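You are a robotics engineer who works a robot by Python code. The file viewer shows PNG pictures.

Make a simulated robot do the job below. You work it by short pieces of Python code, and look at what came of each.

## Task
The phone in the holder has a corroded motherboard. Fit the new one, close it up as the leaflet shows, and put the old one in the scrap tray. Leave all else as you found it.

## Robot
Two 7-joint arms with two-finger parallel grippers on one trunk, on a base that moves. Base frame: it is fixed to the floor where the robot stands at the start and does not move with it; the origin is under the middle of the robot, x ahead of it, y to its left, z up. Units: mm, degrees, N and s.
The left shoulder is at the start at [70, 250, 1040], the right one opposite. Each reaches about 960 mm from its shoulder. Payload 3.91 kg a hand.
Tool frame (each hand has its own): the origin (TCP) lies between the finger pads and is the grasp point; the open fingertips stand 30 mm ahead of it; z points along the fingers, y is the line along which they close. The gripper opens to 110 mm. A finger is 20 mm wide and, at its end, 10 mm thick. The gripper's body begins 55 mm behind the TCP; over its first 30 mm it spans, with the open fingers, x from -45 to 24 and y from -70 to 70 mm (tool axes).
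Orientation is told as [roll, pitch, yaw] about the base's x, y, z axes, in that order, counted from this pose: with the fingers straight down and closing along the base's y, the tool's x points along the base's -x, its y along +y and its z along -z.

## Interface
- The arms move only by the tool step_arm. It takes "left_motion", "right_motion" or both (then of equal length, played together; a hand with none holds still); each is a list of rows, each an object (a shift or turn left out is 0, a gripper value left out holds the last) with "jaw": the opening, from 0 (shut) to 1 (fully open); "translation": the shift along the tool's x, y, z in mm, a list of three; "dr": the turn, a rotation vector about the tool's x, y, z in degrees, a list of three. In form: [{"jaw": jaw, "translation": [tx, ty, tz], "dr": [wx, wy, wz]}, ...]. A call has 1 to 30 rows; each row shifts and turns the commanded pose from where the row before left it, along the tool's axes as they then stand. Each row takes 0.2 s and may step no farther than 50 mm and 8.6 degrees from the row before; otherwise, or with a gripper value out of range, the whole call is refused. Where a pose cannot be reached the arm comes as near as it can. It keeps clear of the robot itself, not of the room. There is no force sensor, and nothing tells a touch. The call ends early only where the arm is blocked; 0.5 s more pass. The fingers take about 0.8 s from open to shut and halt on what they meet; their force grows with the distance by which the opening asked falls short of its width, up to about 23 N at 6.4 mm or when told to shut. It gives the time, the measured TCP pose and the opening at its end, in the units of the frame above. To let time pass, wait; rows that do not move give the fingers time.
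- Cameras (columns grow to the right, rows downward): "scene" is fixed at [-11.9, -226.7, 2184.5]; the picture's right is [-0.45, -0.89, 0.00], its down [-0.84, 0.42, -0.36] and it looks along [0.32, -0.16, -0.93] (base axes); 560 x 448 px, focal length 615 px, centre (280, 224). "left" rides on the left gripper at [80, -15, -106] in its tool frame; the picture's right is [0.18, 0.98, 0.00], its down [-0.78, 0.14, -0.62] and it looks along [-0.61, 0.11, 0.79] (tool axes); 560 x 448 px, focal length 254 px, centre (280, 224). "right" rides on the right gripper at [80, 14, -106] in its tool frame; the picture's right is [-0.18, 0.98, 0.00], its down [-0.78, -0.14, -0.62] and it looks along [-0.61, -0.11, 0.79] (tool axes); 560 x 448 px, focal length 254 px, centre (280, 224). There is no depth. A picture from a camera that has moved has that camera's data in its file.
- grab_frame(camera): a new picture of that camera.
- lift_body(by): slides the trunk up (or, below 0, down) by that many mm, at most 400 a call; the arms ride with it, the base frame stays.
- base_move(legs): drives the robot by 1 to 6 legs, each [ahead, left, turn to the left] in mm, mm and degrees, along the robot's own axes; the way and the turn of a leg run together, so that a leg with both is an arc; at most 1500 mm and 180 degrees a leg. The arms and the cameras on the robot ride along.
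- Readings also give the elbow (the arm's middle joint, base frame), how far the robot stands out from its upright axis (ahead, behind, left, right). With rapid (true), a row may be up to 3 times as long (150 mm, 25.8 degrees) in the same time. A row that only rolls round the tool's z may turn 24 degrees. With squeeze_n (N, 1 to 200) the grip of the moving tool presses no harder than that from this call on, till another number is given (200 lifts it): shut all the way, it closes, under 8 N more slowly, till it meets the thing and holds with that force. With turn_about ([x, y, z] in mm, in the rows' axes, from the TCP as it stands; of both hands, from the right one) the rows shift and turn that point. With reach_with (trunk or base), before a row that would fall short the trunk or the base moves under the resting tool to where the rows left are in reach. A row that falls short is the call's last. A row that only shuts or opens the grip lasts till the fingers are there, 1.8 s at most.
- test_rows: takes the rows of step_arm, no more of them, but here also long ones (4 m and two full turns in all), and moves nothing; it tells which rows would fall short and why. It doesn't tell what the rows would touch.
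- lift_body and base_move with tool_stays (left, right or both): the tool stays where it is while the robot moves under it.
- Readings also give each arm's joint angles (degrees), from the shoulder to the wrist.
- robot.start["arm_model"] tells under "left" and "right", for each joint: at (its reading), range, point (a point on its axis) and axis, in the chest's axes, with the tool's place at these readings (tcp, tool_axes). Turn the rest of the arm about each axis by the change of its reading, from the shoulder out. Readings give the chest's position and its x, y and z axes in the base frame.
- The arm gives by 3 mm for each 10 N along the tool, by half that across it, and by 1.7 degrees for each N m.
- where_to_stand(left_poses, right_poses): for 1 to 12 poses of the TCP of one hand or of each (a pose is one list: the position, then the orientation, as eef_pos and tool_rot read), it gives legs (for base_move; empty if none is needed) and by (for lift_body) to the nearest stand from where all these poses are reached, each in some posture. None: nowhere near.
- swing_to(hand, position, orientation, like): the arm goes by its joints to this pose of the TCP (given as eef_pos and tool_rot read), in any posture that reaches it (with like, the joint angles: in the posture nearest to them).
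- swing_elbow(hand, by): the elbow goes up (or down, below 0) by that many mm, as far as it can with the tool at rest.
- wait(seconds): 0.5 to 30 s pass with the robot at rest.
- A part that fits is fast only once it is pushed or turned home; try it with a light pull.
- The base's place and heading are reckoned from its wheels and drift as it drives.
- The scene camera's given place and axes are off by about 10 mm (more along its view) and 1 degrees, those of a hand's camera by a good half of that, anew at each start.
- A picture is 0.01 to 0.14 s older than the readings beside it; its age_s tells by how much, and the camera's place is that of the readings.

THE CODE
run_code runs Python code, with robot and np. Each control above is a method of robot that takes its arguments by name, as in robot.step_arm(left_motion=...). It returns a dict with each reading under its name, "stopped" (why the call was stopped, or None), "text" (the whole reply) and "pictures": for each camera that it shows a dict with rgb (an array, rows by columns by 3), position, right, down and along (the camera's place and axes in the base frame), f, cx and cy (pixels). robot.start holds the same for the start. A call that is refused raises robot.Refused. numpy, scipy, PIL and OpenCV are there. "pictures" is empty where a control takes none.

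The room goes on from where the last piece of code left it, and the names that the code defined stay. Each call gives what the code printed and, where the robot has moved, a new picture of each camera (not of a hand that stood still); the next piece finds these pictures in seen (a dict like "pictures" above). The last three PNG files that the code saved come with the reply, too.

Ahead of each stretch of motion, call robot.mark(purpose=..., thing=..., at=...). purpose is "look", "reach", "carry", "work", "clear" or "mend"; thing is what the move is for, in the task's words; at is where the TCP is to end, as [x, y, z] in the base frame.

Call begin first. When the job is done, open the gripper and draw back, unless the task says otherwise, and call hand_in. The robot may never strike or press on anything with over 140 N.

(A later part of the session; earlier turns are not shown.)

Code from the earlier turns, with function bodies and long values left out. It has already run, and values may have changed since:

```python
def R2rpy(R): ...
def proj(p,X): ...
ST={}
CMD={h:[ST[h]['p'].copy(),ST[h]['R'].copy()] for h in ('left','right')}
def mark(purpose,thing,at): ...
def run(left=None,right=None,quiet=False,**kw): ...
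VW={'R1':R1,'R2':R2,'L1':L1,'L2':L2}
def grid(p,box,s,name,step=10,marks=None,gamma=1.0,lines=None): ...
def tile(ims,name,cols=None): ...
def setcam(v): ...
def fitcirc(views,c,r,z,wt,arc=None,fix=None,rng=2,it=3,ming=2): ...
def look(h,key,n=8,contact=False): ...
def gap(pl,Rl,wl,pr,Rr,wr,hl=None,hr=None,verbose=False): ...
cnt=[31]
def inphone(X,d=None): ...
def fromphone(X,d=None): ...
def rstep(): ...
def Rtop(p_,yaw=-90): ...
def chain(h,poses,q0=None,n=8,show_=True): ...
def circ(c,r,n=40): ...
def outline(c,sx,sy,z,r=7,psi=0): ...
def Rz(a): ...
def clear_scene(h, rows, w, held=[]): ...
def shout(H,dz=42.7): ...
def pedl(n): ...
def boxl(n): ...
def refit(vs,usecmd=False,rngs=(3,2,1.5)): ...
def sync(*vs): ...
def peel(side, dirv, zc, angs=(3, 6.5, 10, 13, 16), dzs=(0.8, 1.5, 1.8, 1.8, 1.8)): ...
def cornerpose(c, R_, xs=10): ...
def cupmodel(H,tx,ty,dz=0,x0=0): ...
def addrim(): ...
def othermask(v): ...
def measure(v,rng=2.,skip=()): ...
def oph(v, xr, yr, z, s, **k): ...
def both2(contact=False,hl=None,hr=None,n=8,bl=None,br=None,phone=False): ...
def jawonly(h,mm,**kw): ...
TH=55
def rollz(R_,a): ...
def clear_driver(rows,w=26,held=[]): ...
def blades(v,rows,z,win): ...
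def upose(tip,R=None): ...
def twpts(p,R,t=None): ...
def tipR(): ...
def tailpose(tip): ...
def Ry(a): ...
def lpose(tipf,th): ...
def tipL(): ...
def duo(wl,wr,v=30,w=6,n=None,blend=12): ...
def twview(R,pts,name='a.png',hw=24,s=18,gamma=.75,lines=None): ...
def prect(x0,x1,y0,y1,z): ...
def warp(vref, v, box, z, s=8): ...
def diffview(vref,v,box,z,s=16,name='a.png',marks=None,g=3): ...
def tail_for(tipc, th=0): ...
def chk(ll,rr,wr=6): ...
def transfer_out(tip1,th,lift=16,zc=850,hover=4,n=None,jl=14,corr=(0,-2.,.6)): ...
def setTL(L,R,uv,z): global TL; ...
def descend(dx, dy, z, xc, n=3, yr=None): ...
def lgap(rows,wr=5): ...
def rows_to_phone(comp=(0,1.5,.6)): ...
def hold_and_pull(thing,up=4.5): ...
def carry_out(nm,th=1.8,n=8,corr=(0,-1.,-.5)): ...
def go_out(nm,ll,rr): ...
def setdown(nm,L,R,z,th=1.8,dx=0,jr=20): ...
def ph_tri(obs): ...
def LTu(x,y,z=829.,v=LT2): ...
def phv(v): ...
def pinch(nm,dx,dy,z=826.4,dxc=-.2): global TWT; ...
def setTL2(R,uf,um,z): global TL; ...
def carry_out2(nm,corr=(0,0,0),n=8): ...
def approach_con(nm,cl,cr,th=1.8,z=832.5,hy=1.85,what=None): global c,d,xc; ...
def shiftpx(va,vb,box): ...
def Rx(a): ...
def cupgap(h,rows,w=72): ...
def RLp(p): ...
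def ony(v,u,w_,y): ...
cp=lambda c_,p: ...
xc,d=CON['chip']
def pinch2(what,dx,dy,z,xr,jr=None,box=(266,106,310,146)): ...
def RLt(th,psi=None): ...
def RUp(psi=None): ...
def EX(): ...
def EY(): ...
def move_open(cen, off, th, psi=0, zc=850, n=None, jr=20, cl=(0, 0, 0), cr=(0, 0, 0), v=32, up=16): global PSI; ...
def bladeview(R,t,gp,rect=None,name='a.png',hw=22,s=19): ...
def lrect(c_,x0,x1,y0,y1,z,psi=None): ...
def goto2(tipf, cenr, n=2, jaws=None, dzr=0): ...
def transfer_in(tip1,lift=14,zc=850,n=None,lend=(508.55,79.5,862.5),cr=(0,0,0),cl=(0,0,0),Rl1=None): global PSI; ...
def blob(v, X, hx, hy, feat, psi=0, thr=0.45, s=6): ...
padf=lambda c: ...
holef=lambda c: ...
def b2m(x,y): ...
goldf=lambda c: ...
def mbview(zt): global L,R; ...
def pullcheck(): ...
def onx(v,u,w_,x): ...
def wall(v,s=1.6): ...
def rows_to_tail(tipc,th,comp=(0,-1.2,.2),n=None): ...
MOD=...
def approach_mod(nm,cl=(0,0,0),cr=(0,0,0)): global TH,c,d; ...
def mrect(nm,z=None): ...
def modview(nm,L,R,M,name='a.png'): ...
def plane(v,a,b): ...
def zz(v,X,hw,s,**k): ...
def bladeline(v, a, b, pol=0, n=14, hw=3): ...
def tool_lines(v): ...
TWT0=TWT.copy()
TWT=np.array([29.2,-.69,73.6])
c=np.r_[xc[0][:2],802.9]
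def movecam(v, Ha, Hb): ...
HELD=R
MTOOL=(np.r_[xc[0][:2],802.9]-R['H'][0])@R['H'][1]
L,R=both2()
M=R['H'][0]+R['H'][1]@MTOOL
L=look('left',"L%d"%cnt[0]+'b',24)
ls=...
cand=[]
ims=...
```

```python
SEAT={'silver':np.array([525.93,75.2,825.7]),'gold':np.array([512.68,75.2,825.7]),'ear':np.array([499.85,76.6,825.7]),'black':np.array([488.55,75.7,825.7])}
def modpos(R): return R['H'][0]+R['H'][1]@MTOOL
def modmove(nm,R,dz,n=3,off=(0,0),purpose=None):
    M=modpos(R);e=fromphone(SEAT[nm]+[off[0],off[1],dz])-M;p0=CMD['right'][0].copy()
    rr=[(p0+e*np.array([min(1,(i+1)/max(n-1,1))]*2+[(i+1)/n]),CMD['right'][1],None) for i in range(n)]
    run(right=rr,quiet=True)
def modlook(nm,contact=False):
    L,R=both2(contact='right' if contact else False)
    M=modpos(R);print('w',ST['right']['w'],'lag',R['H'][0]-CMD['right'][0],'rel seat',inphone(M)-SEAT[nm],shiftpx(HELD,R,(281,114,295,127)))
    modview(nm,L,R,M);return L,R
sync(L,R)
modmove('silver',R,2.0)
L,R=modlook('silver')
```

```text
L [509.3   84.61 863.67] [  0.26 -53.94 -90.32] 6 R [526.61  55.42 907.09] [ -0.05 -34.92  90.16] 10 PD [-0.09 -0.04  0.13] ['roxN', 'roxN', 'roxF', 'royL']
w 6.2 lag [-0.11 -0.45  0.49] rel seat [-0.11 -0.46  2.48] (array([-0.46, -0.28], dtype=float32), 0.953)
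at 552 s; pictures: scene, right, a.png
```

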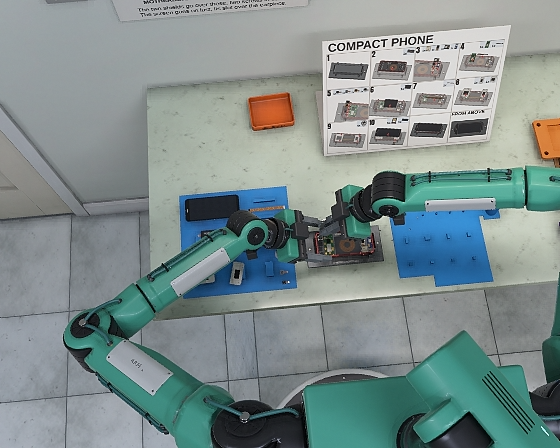

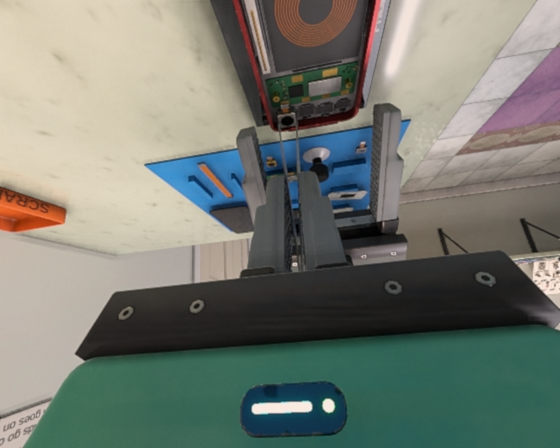

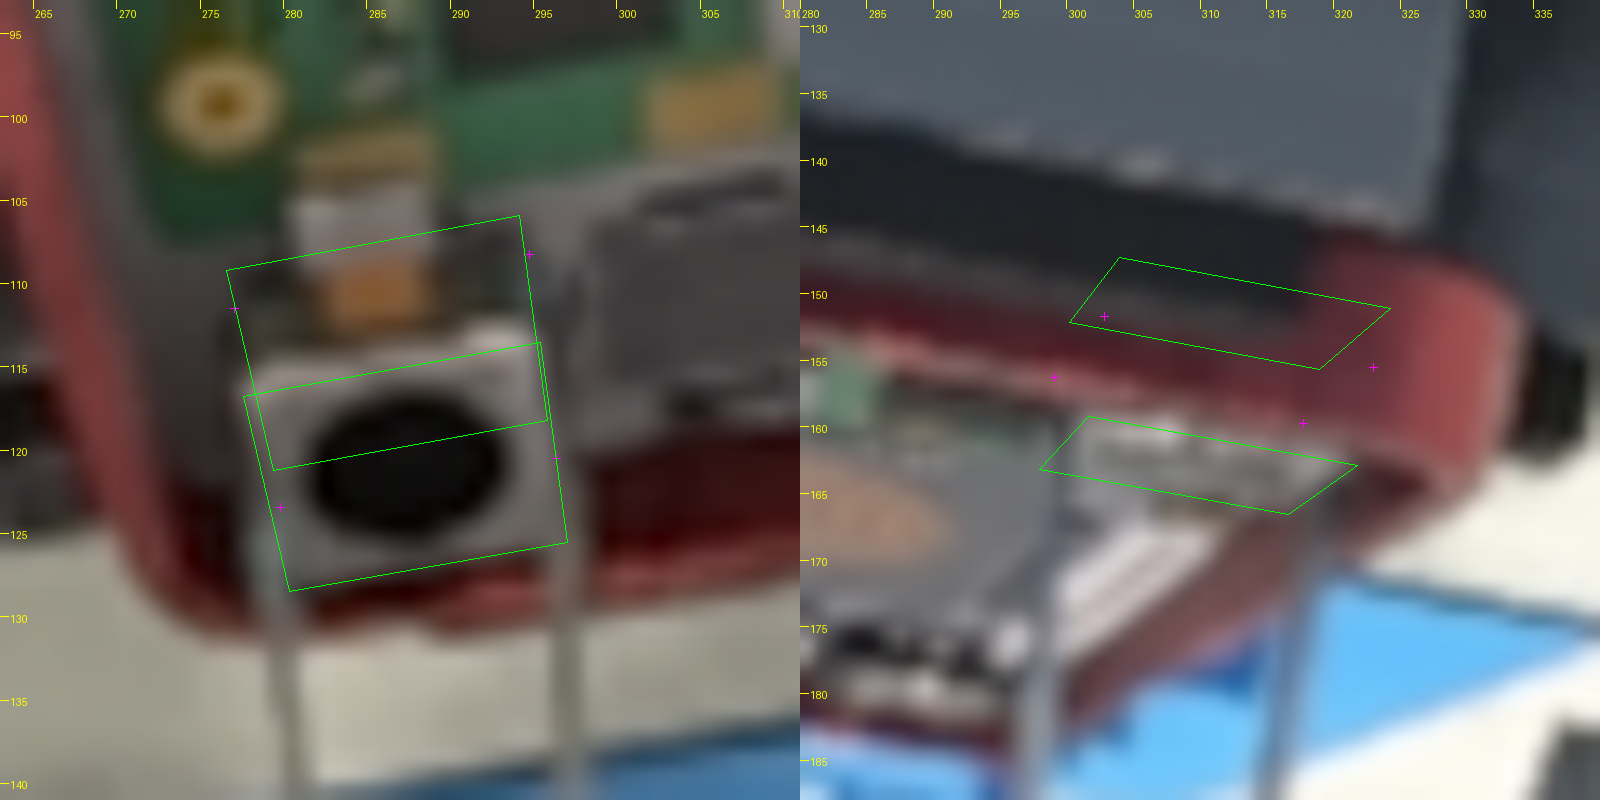

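```python
M=modpos(R);xc=fitcirc([R],M[:2],4.4,M[2]+4.4,(-1,-1,-1),fix={3:M[2]+4.4});print(xc,M)
Mx=np.r_[xc[0][:2],M[2]];MTOOL=(Mx-R['H'][0])@R['H'][1];HELD=R
sync(L,R)
mark('work','silver camera module, into its nest',CMD['right'][0]+[0,0,-3])
modmove('silver',R,-.6,off=(0,.1))
L,R=modlook('silver',contact=True)
print(fitcirc([phv(R)],(526,75.3),4.4,830.2,(-1,-1,-1),fix={3:830.2}))
```

```text
(array([525.71,  74.16,   4.4 , 832.58]), np.float64(0.15515596648435004), 72) [525.61  74.73 828.18]
L [509.08  84.46 863.73] [  0.27 -53.94 -90.33] 7 R [526.7   56.21 905.66] [ -0.17 -34.93  90.2 ] 10 PD [-0.1  -0.    0.12] ['roxN', 'roxF', 'roxN', 'roxF', 'royL']
w 6.2 lag [ 0.08 -0.34  1.66] rel seat [ 0.23 -0.28  1.06] (array([0.05, 0.12], dtype=float32), 0.986)
(array([526.2 ,  76.08,   4.36, 830.2 ]), np.float64(0.10119072929701467), 72)
at 552 s; pictures: scene, a.png
```

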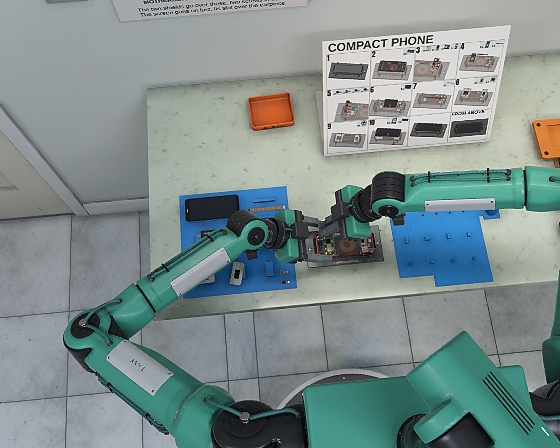

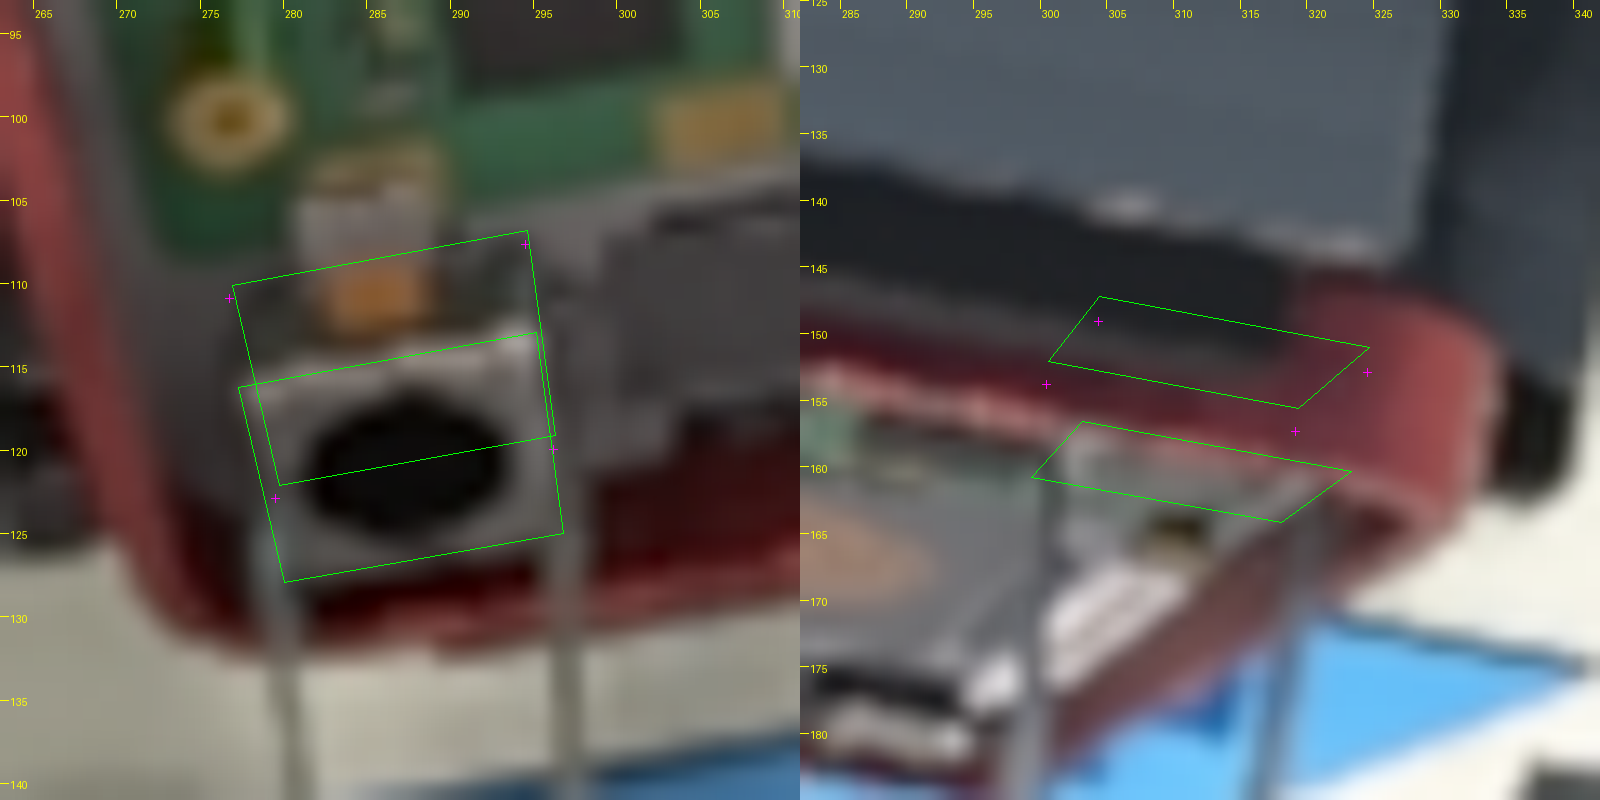

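```python
def take_tail(tipc,th,comp=(0,-2.5,-.3)):
    ll=rows_to_tail(tipc,th,comp=comp)
    print([round(gap(a[0],a[1],a[2],*CMD['right'],7)) for a in ll])
    mark('reach','tweezers\' tail',ll[-1][0])
    run(left=ll,quiet=True)
    L,R=both2(contact='right');print('arrive',L['H'][0]-CMD['left'][0])
    return L,R
sync(L)
M=modpos(R);tipc=M+[0,-.5,.5]
La,Ra=take_tail(tipc,3.3)
tile([grid(La,(240,60,330,260),5,None,step=10,gamma=.55),grid(Ra,(245,85,335,285),5,None,step=10,gamma=.75)],'a.png')
```

```text
[8, 11, 8, 19, 23, 15]
L [524.69  91.6  963.44] [  5.52 -54.09 -94.42] 7 R [526.78  56.3  905.63] [ -0.14 -35.    90.18] 13 PD [-0.06 -0.01  0.14] ['roxN', 'roxF', 'royR', 'roxN', 'roxF', 'royL']
arrive [ 0.23  1.25 -0.2 ]
at 555 s; pictures: scene, left, a.png
```

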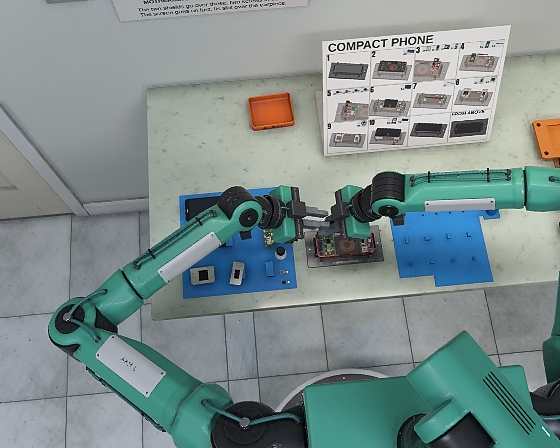

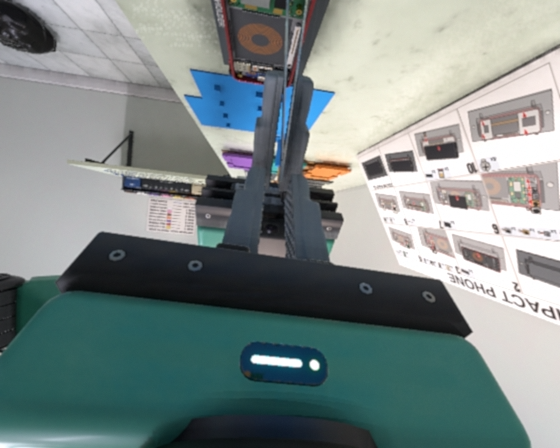

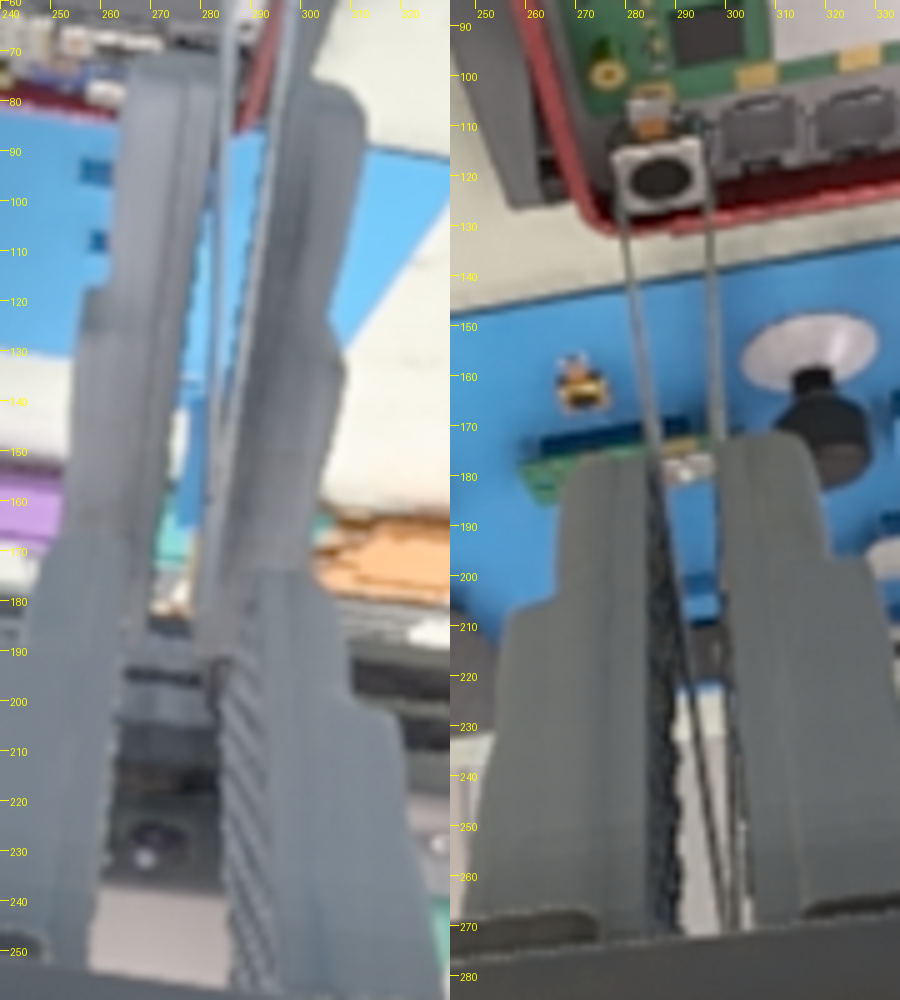

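```python
sync(La,Ra)
pl,Rl=CMD['left'][0].copy(),CMD['left'][1];q=pl+[1.9,-.6,0]
run(left=[(q,Rl,8),(q,Rl,0),(q,Rl,0)],quiet=True);print(ST['left']['w'])
Lb,Rb=both2(contact='both');print(inphone(modpos(Rb))-SEAT['silver'])
if .5<ST['left']['w']<2.5:
    sync(Lb,Rb);TL=(modpos(Rb)+[5.85,-.5,.5]-CMD['left'][0])@CMD['left'][1];print(TL)
    mark('clear','silver camera module, let go',CMD['right'][0])
    jawonly('right',20)
    L,R=both2(contact='left')
    print(fitcirc([phv(R)],(526,75.3),4.4,830.2,(-1,-1,-1),fix={3:830.2}))
    tile([grid(v,(266,96,310,140),18,None,step=5,gamma=.7) for v in (Rb,R)],'a.png')
```

```text
1.2
L [526.    90.45 963.39] [  5.24 -53.61 -94.23] 7 R [527.    56.13 905.65] [ -0.1  -35.03  90.14] 14 PD [0.16 0.03 0.03] ['roxN', 'roxF', 'royR', 'roxN', 'roxF', 'royL']
[ 0.12 -0.22  1.07]
[100.86  -1.82  92.96]
right jaw 20 w 20.5 dt 0.6
L [526.83  90.38 963.49] [  5.23 -53.66 -94.14] 7 R [527.11  56.91 902.64] [ -0.01 -35.08  90.12] 15 PD [0.19 0.06 0.05] ['roxN', 'roxF', 'royR', 'roxN', 'roxF', 'royL']
(array([526.07,  75.15,   4.34, 830.2 ]), np.float64(0.10435459852292173), 72)
at 556 s; pictures: scene, right, left, a.png
```

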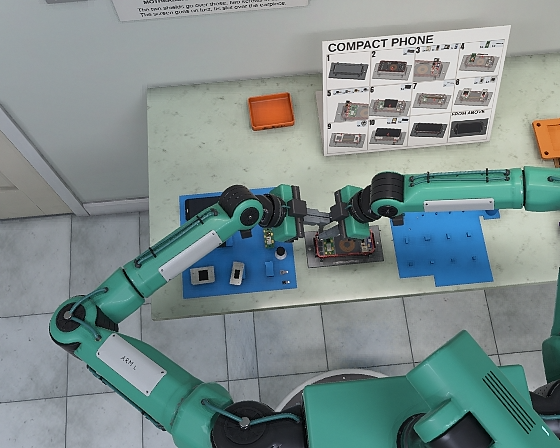

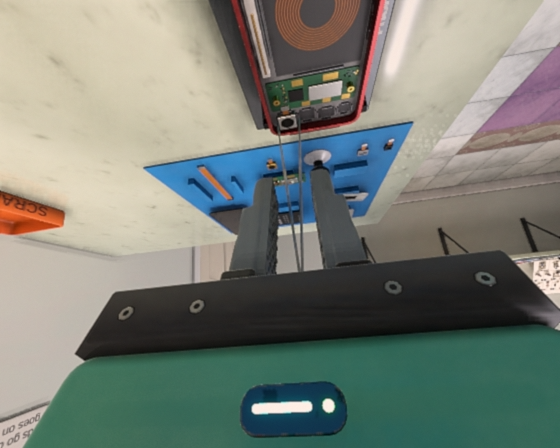

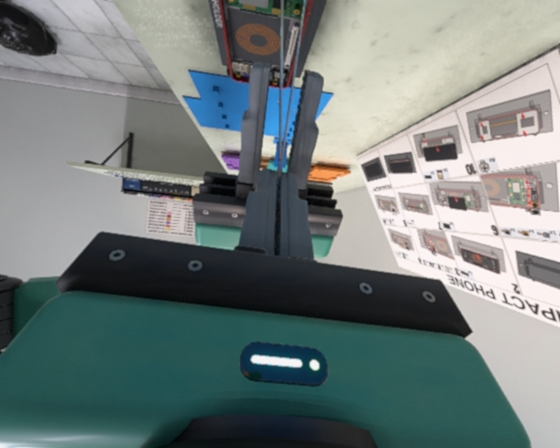

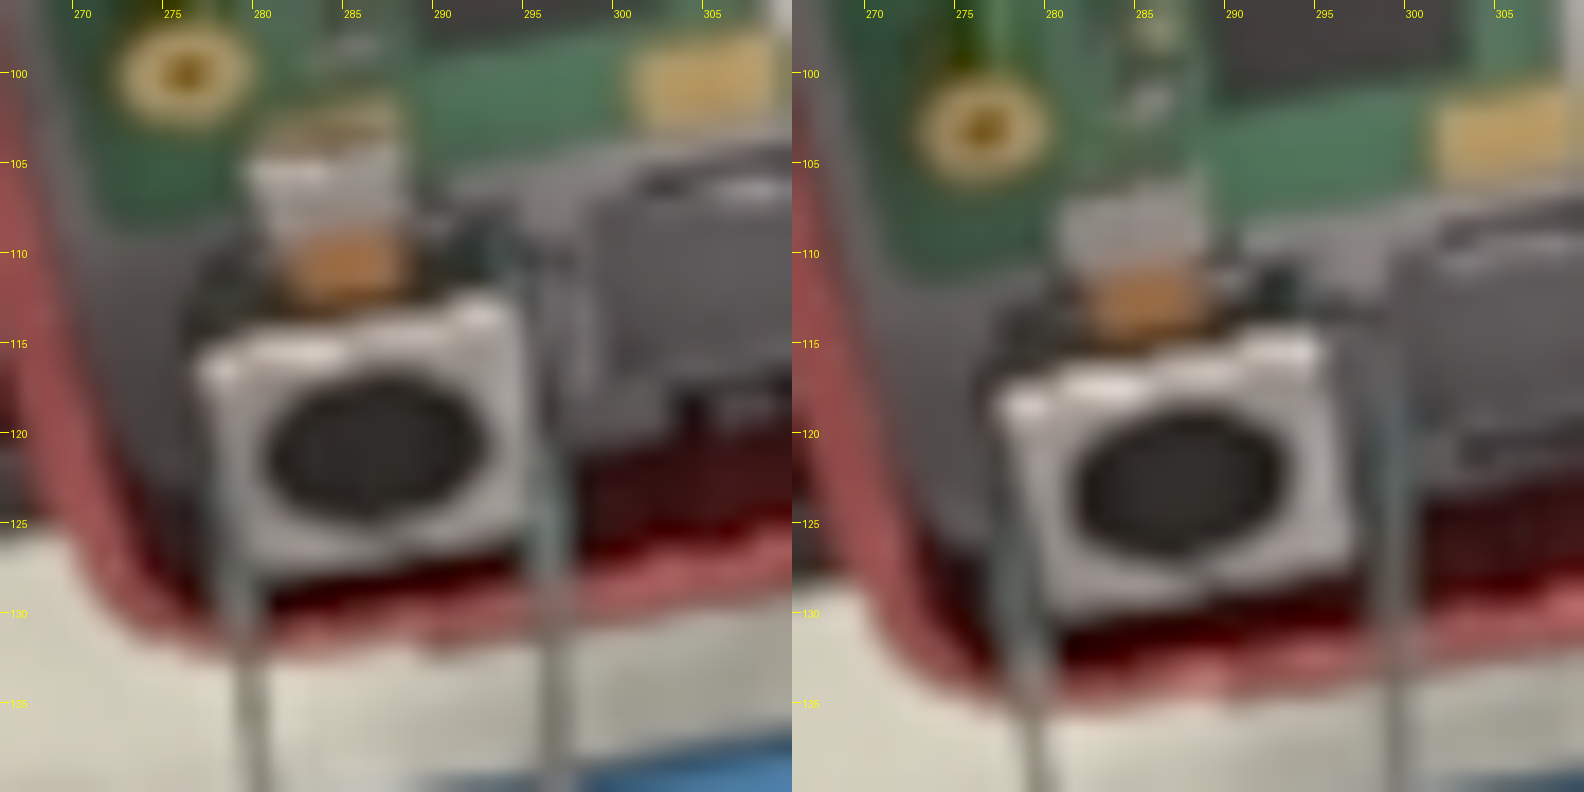

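```python
sync(L,R)
t=tipL();print(t,tipR());S0=fromphone(SEAT['silver'])
t1=np.array([t[0]+.2,t[1],828.4])
ll,rr=goto2(t1,[S0[0]+1.2,t1[1],t1[2]],n=2,dzr=.5)
mark('work','push the silver camera module home',rr[-1][0])
run(left=ll,right=rr,quiet=True);jawonly('right',0)
La,Ra=both2(contact='both');print('tips',La['H'][0]+La['H'][1]@TL,Ra['H'][0]+Ra['H'][1]@TWT,fitcirc([phv(Ra)],(526,75.3),4.4,830.2,(-1,-1,-1),fix={3:830.2}))
pl,pr=CMD['left'][0].copy(),CMD['right'][0].copy();Rl,Rr=CMD['left'][1],CMD['right'][1]
run(left=[(pl+[0,0,-z],Rl,None) for z in (.8,1.6,1.6)],right=[(pr+[0,0,-z],Rr,None) for z in (.9,1.9,1.9)],quiet=True)
L,R=both2(contact='both');print('moved',L['H'][0]-La['H'][0],R['H'][0]-Ra['H'][0],fitcirc([phv(R)],(526,75.3),4.4,830.2,(-1,-1,-1),fix={3:830.2}))
tile([grid(v,(266,96,310,140),18,None,step=5,gamma=.7) for v in (Ra,R)],'a.png')
```

```text
[532.86  74.46 827.37] [527.8  75.2 825.6]
right jaw 0 w 6.4 dt 1.0
L [526.49  90.57 964.28] [  5.19 -53.69 -94.17] 7 R [526.56  55.75 906.9 ] [  0.01 -34.94  90.03] 13 PD [-0.07 -0.01  0.18] ['roxN', 'roxF', 'royR', 'roxN', 'roxF', 'royL']
tips [531.98  75.1  828.08] [527.23  73.97 829.84] (array([525.53,  75.34,   4.34, 830.2 ]), np.float64(0.10743037927813415), 72)
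L [526.09  90.09 963.87] [  5.85 -53.73 -94.69] 7 R [526.57  55.54 906.7 ] [ -0.26 -34.99  90.15] 14 PD [-0.09 -0.06  0.18] ['roxN', 'roxF', 'royR', 'roxN', 'roxF', 'royL']
moved [-0.4  -0.47 -0.41] [ 0.01 -0.2  -0.2 ] (array([525.82,  75.07,   4.33, 830.2 ]), np.float64(0.08756475175366862), 72)
at 558 s; pictures: scene, right, a.png
```

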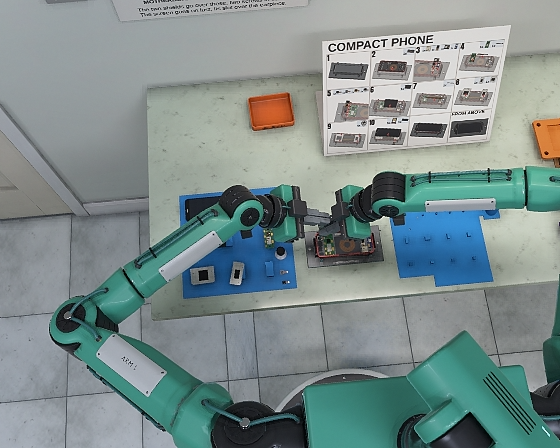

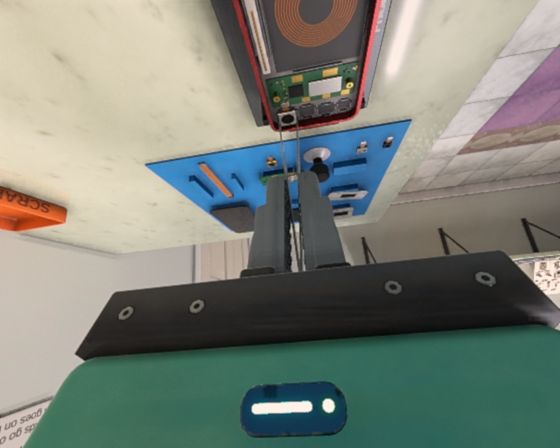

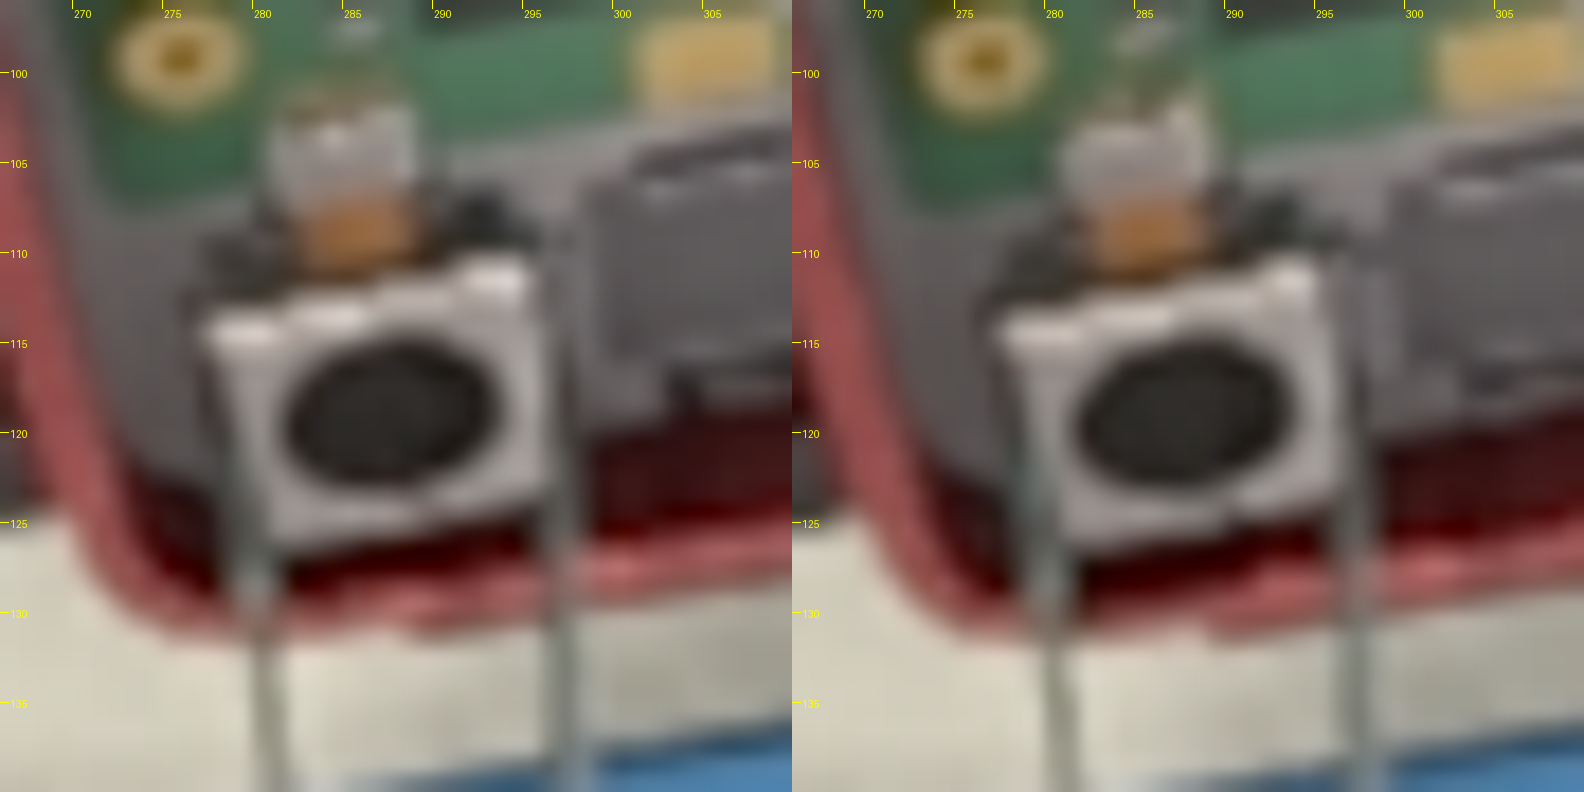

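```python
Rp=R
mark('work','light pull on the silver camera module',pr+[0,0,2])
run(left=[(pl+[0,0,z],Rl,None) for z in (0,1.2,2.)],right=[(pr+[0,0,z],Rr,None) for z in (0,1.4,2.4)],quiet=True)
L,R=both2(contact='both');print('moved',L['H'][0]-La['H'][0],R['H'][0]-Ra['H'][0],fitcirc([phv(R)],(526,75.3),4.4,830.2,(-1,-1,-1),fix={3:830.2}))
print('module',shiftpx(Rp,R,(281,110,295,125)),'board',shiftpx(Rp,R,(268,80,330,104)),'rim',shiftpx(Rp,R,(300,105,350,130)),'mat',shiftpx(Rp,R,(150,150,240,190)))
tile([grid(v,(256,86,320,150),12,None,step=5,gamma=.7) for v in (Rp,R)],'a.png')
```

```text
L [526.81  89.21 965.04] [  5.58 -53.73 -94.59] 6 R [526.85  55.97 908.01] [ -0.06 -35.02  90.05] 12 PD [ 0.11 -0.01  0.15] ['roxN', 'roxF', 'royR', 'roxN', 'roxF']
moved [ 0.33 -1.35  0.77] [0.29 0.22 1.1 ] (array([525.77,  77.22,   4.37, 830.2 ]), np.float64(0.11609462500810164), 72)
module (array([-0.  ,  0.09], dtype=float32), 0.996) board (array([-0.2 , -0.33], dtype=float32), 0.988) rim (array([-0.53, -0.58], dtype=float32), 0.967) mat (array([-0.26, -1.11], dtype=float32), 0.977)
at 559 s; pictures: scene, a.png
```

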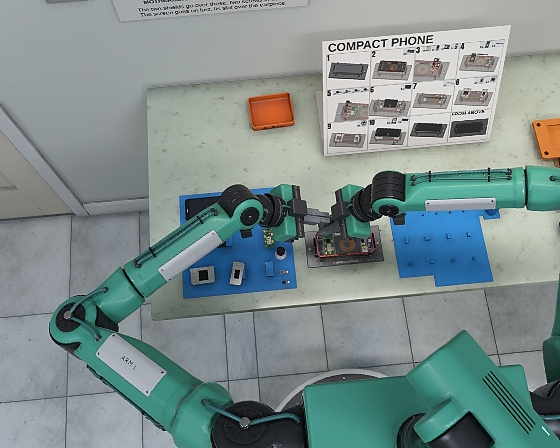

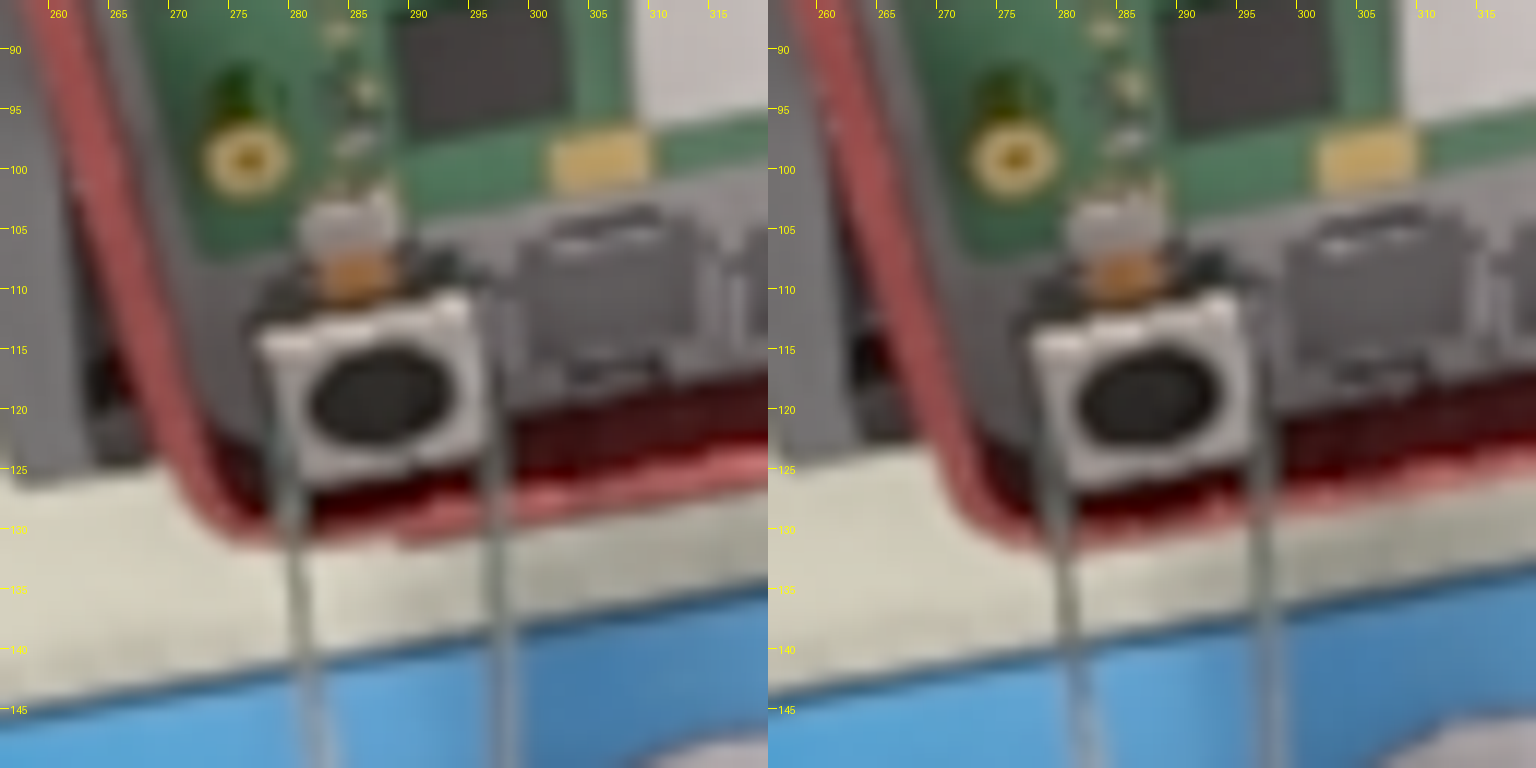

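```python
mark('clear','silver camera module, let go',pr)
run(left=[(pl+[0,0,z],Rl,None) for z in (.8,0,0,0)],right=[(pr+[0,0,z],Rr,j) for z,j in ((1,None),(0,None),(0,20),(0,20))],quiet=True)
L,R=both2();print(fitcirc([phv(R)],(526,75.3),4.4,830.2,(-1,-1,-1),fix={3:830.2}))
sync(L,R);t=tipL();print(t,proj(R,t+[.55,-.75,0]),proj(R,t+[-14.3,-.75,0]))
Ra=R
def approach_mod(nm,cl=(0,0,0),cr=(0,0,0)):
    global d,c,TH
    m=MOD[nm];d=m['s'][0];c=m['mat'].copy();TH=np.degrees((d/2+.8)/111)+.6
    ll,rr=move_open(c+[0,0,m['h']+3],d/2+1.0,TH,cl=cl,cr=cr,zc=850,up=17)
    print([round(gap(a[0],a[1],1,b[0],b[1],20)) for a,b in zip(ll,rr)],[np.round(a[0]+a[1]@TL) for a in ll])
    mark('reach','%s module, with the tweezers'%nm,rr[-1][0])
    run(left=ll,right=rr,quiet=True)
    L,R=both2();print('arrive',L['H'][0]-CMD['left'][0],R['H'][0]-CMD['right'][0])
    sync(L,R);t=tipL();print('tip rel',t-c,'want x',d/2+.7,'right',tipR()-c)
    bladeview(R,t,13.8,rect=[lrect(c,-d/2,d/2,-m['s'][1]/2,m['s'][1]/2,802.9+m['h'])])
    return L,R
bladeview(R,t,13.8,name='b.png')
```

```text
L [526.81  89.92 963.74] [  5.77 -53.76 -94.63] 6 R [525.88  56.59 906.08] [  0.03 -34.93  90.02] 16 PD [0.1  0.06 0.18] ['roxN', 'roxF', 'royR', 'roxN', 'roxF', 'royL']
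(array([525.8 ,  75.18,   4.32, 830.2 ]), np.float64(0.09700890352839764), 72)
[532.84  73.99 827.62] [273.91 116.27] [295.95 112.19]
at 561 s; pictures: scene, right, b.png
```

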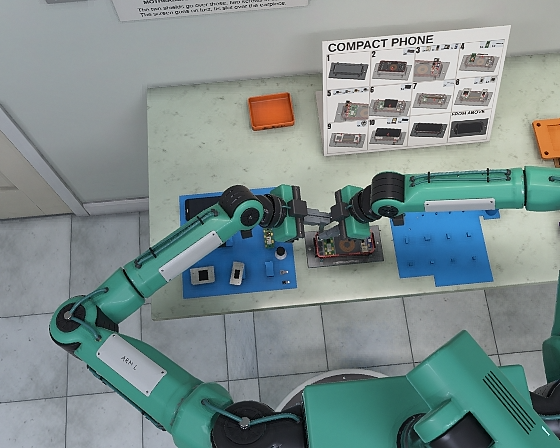

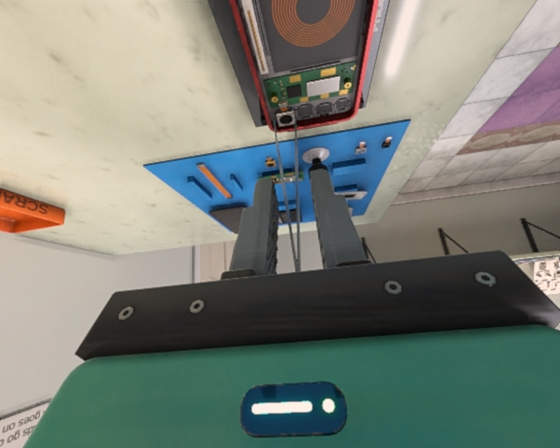

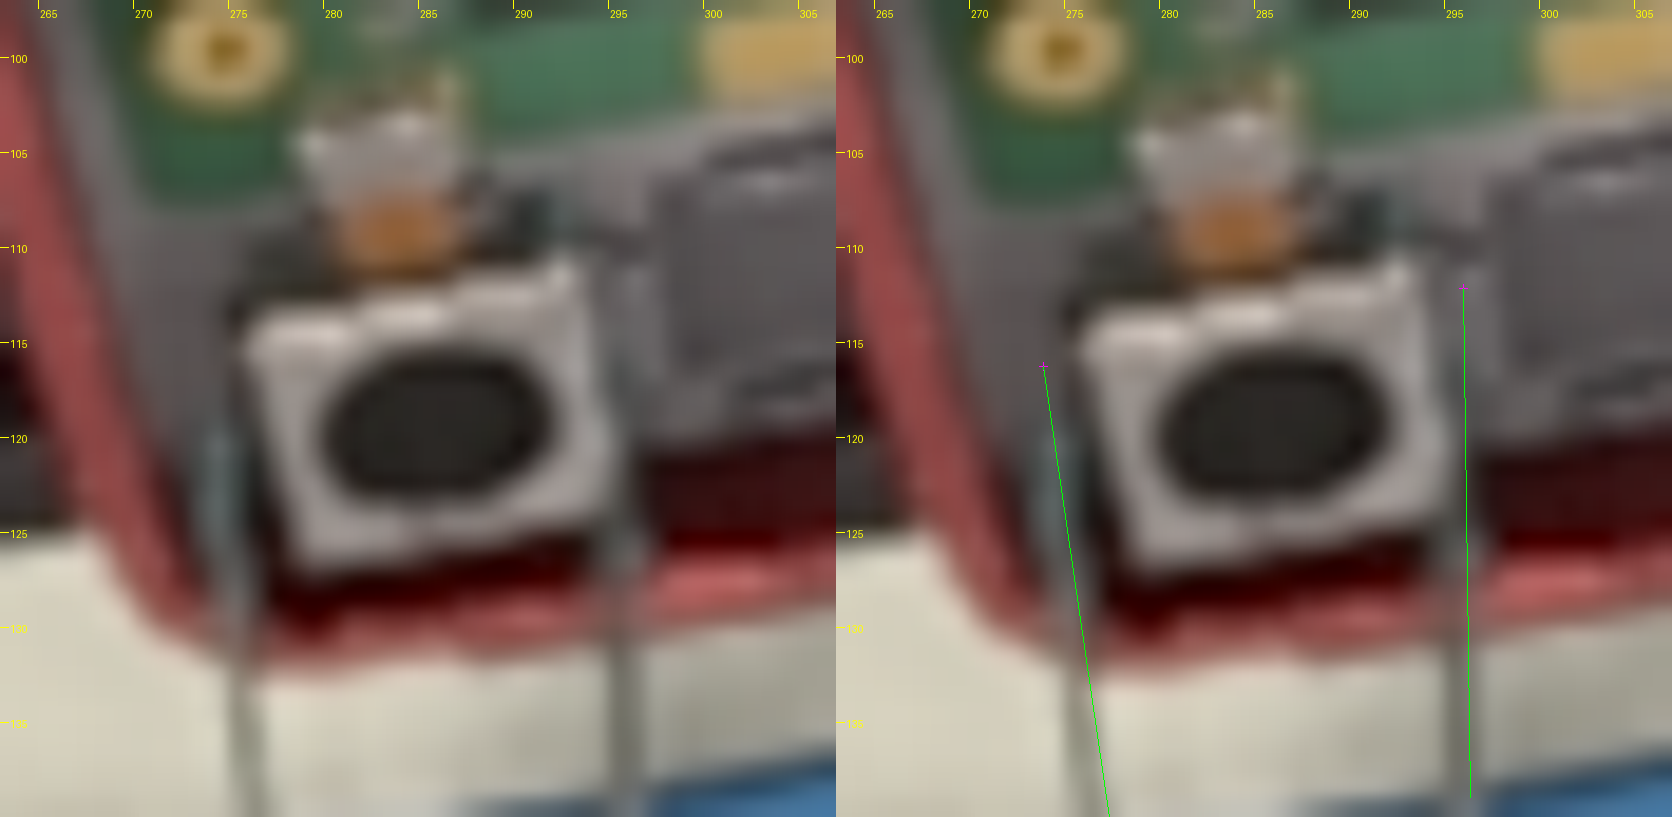

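```python
setTL2(R,(274.3,119),(295.5,115.5),827.8)
TWT=np.array([29.2,0.2,73.6])
L,R=approach_mod('gold')
```

```text
fixed [533.03  76.43 827.8 ] from moving [533.43  76.69 827.9 ] TL [102.2   -1.42  90.76] tail [528.29  71.52 938.06]
[16, 16, 16, 15, 15, 15] [array([534.,  81., 839.]), array([540., 102., 848.]), array([547., 128., 847.]), array([554., 153., 842.]), array([557., 165., 823.]), array([558., 168., 810.])]
L [551.1 181.2 946.3] [  6.02 -53.72 -94.86] 8 R [552.12 150.02 886.81] [ -0.07 -34.87  90.1 ] 18 PD [ 0.12 -0.06  0.18] ['roxN', 'riyL']
arrive [ 0.16 -0.16  0.55] [-0.15  0.3  -0.13]
tip rel [ 6.26 -0.16  7.55] want x 5.8 right [-0.15  0.3   6.87]
at 562 s; pictures: scene, right, left, a.png
```

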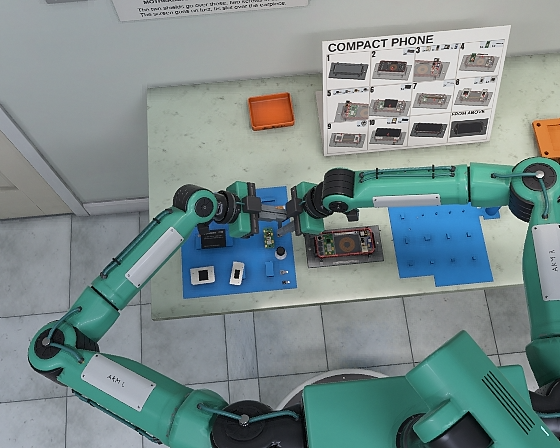

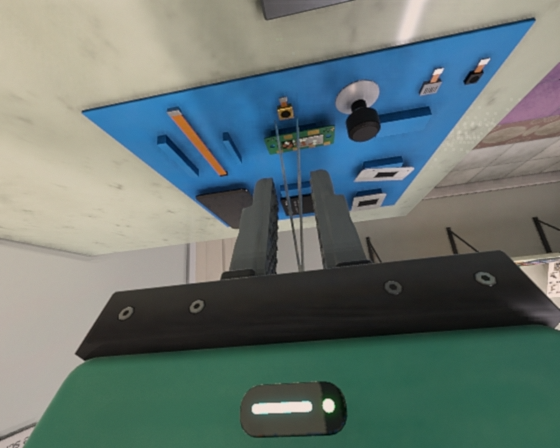

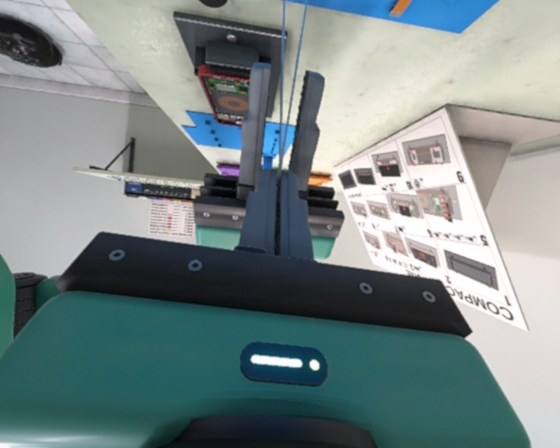

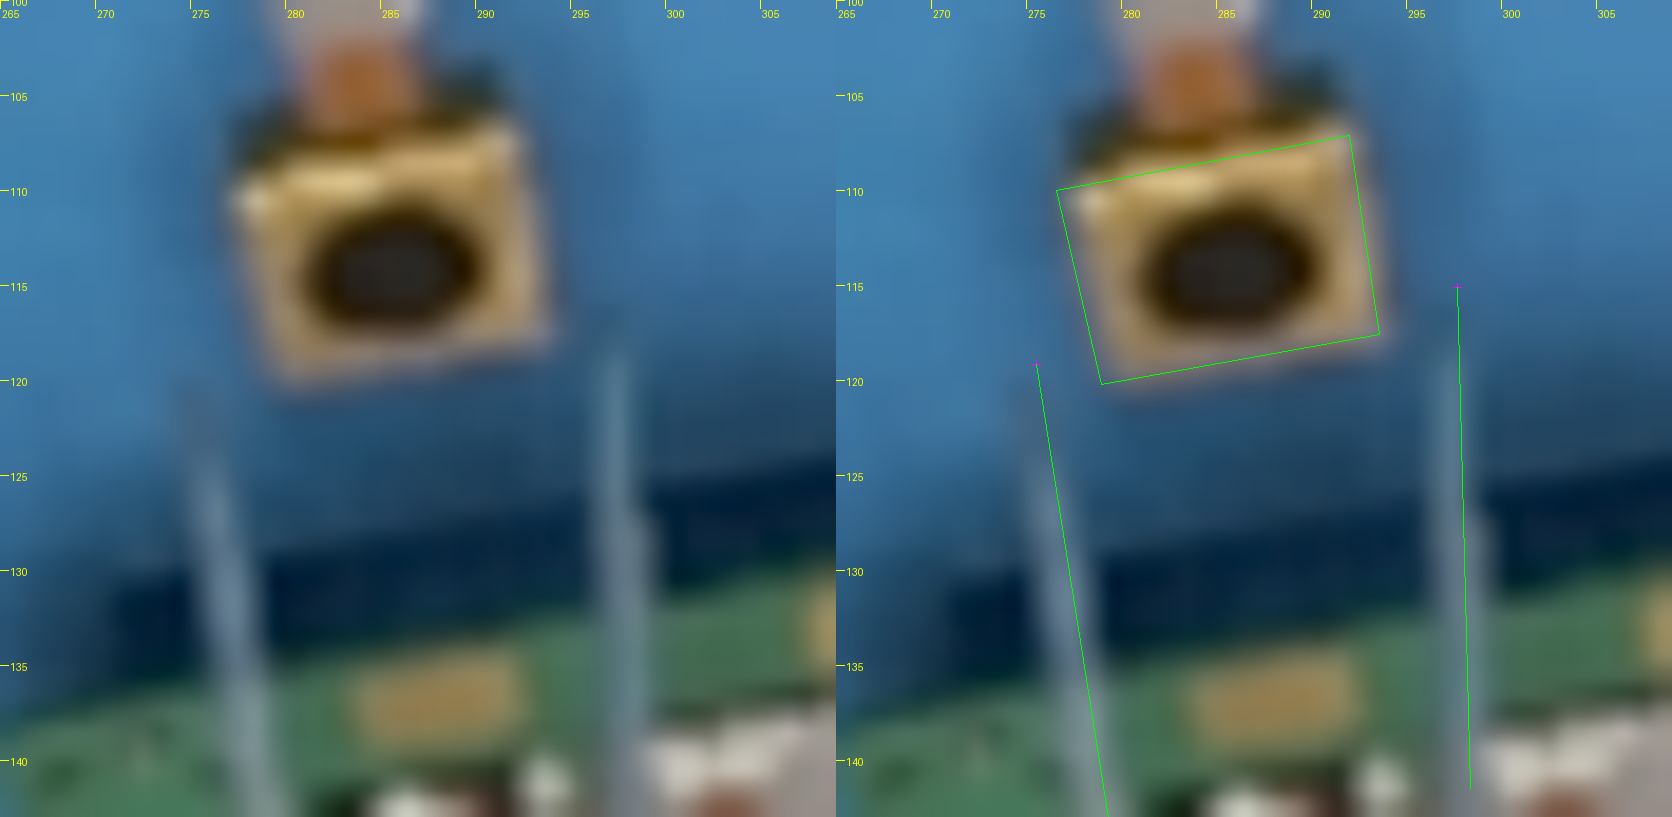

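```python
LENS={'silver':(4.35,4.4,(-1,-1,-1)),'gold':(3.3,4.2,(-1,-1,0))}
def lensfit(nm,v,c2,zb):
    r,h,wt=LENS[nm];return fitcirc([v],c2,r,zb+h,wt,fix={3:zb+h})
xc=lensfit('gold',R,c[:2],802.9);print(xc);c=np.r_[xc[0][:2],802.9]
t=tipL()
L,R=pinch2('gold camera module',c[0]+d/2+.55-t[0],c[1]+.2-t[1],805.0,c[0]+.1,box=(264,100,308,140))
xc=lensfit('gold',R,c[:2],802.9);print(xc)
HELD=R;MTOOL=(np.r_[xc[0][:2],802.9]-R['H'][0])@R['H'][1];print(MTOOL)
```

```text
(array([551.79, 168.08,   3.35, 807.1 ]), np.float64(0.10626228149904504), 72)
L [550.88 181.16 940.9 ] [  5.91 -53.72 -94.76] 9 R [552.39 149.88 882.99] [ -0.05 -34.87  90.03] 18 PD [ 0.15 -0.05  0.17] ['roxN', 'riyL']
tip [557.75 168.11 805.  ] lag [ 0.68 -0.47  0.05] [552.24 168.01 805.91]
right jaw 0 w 5.8 dt 0.6
L [550.68 181.27 940.55] [  5.87 -53.71 -94.8 ] 8 R [552.44 149.97 882.81] [ -0.   -34.83  90.07] 15 PD [ 0.09 -0.06  0.18] ['roxN', 'riyL']
[557.5  168.26 804.65] [552.22 168.03 805.72]
(array([552.78, 168.9 ,   3.33, 807.1 ]), np.float64(0.07036659877932117), 72)
[30.09 -0.36 76.41]
at 564 s; pictures: scene, right, left, a.png
```

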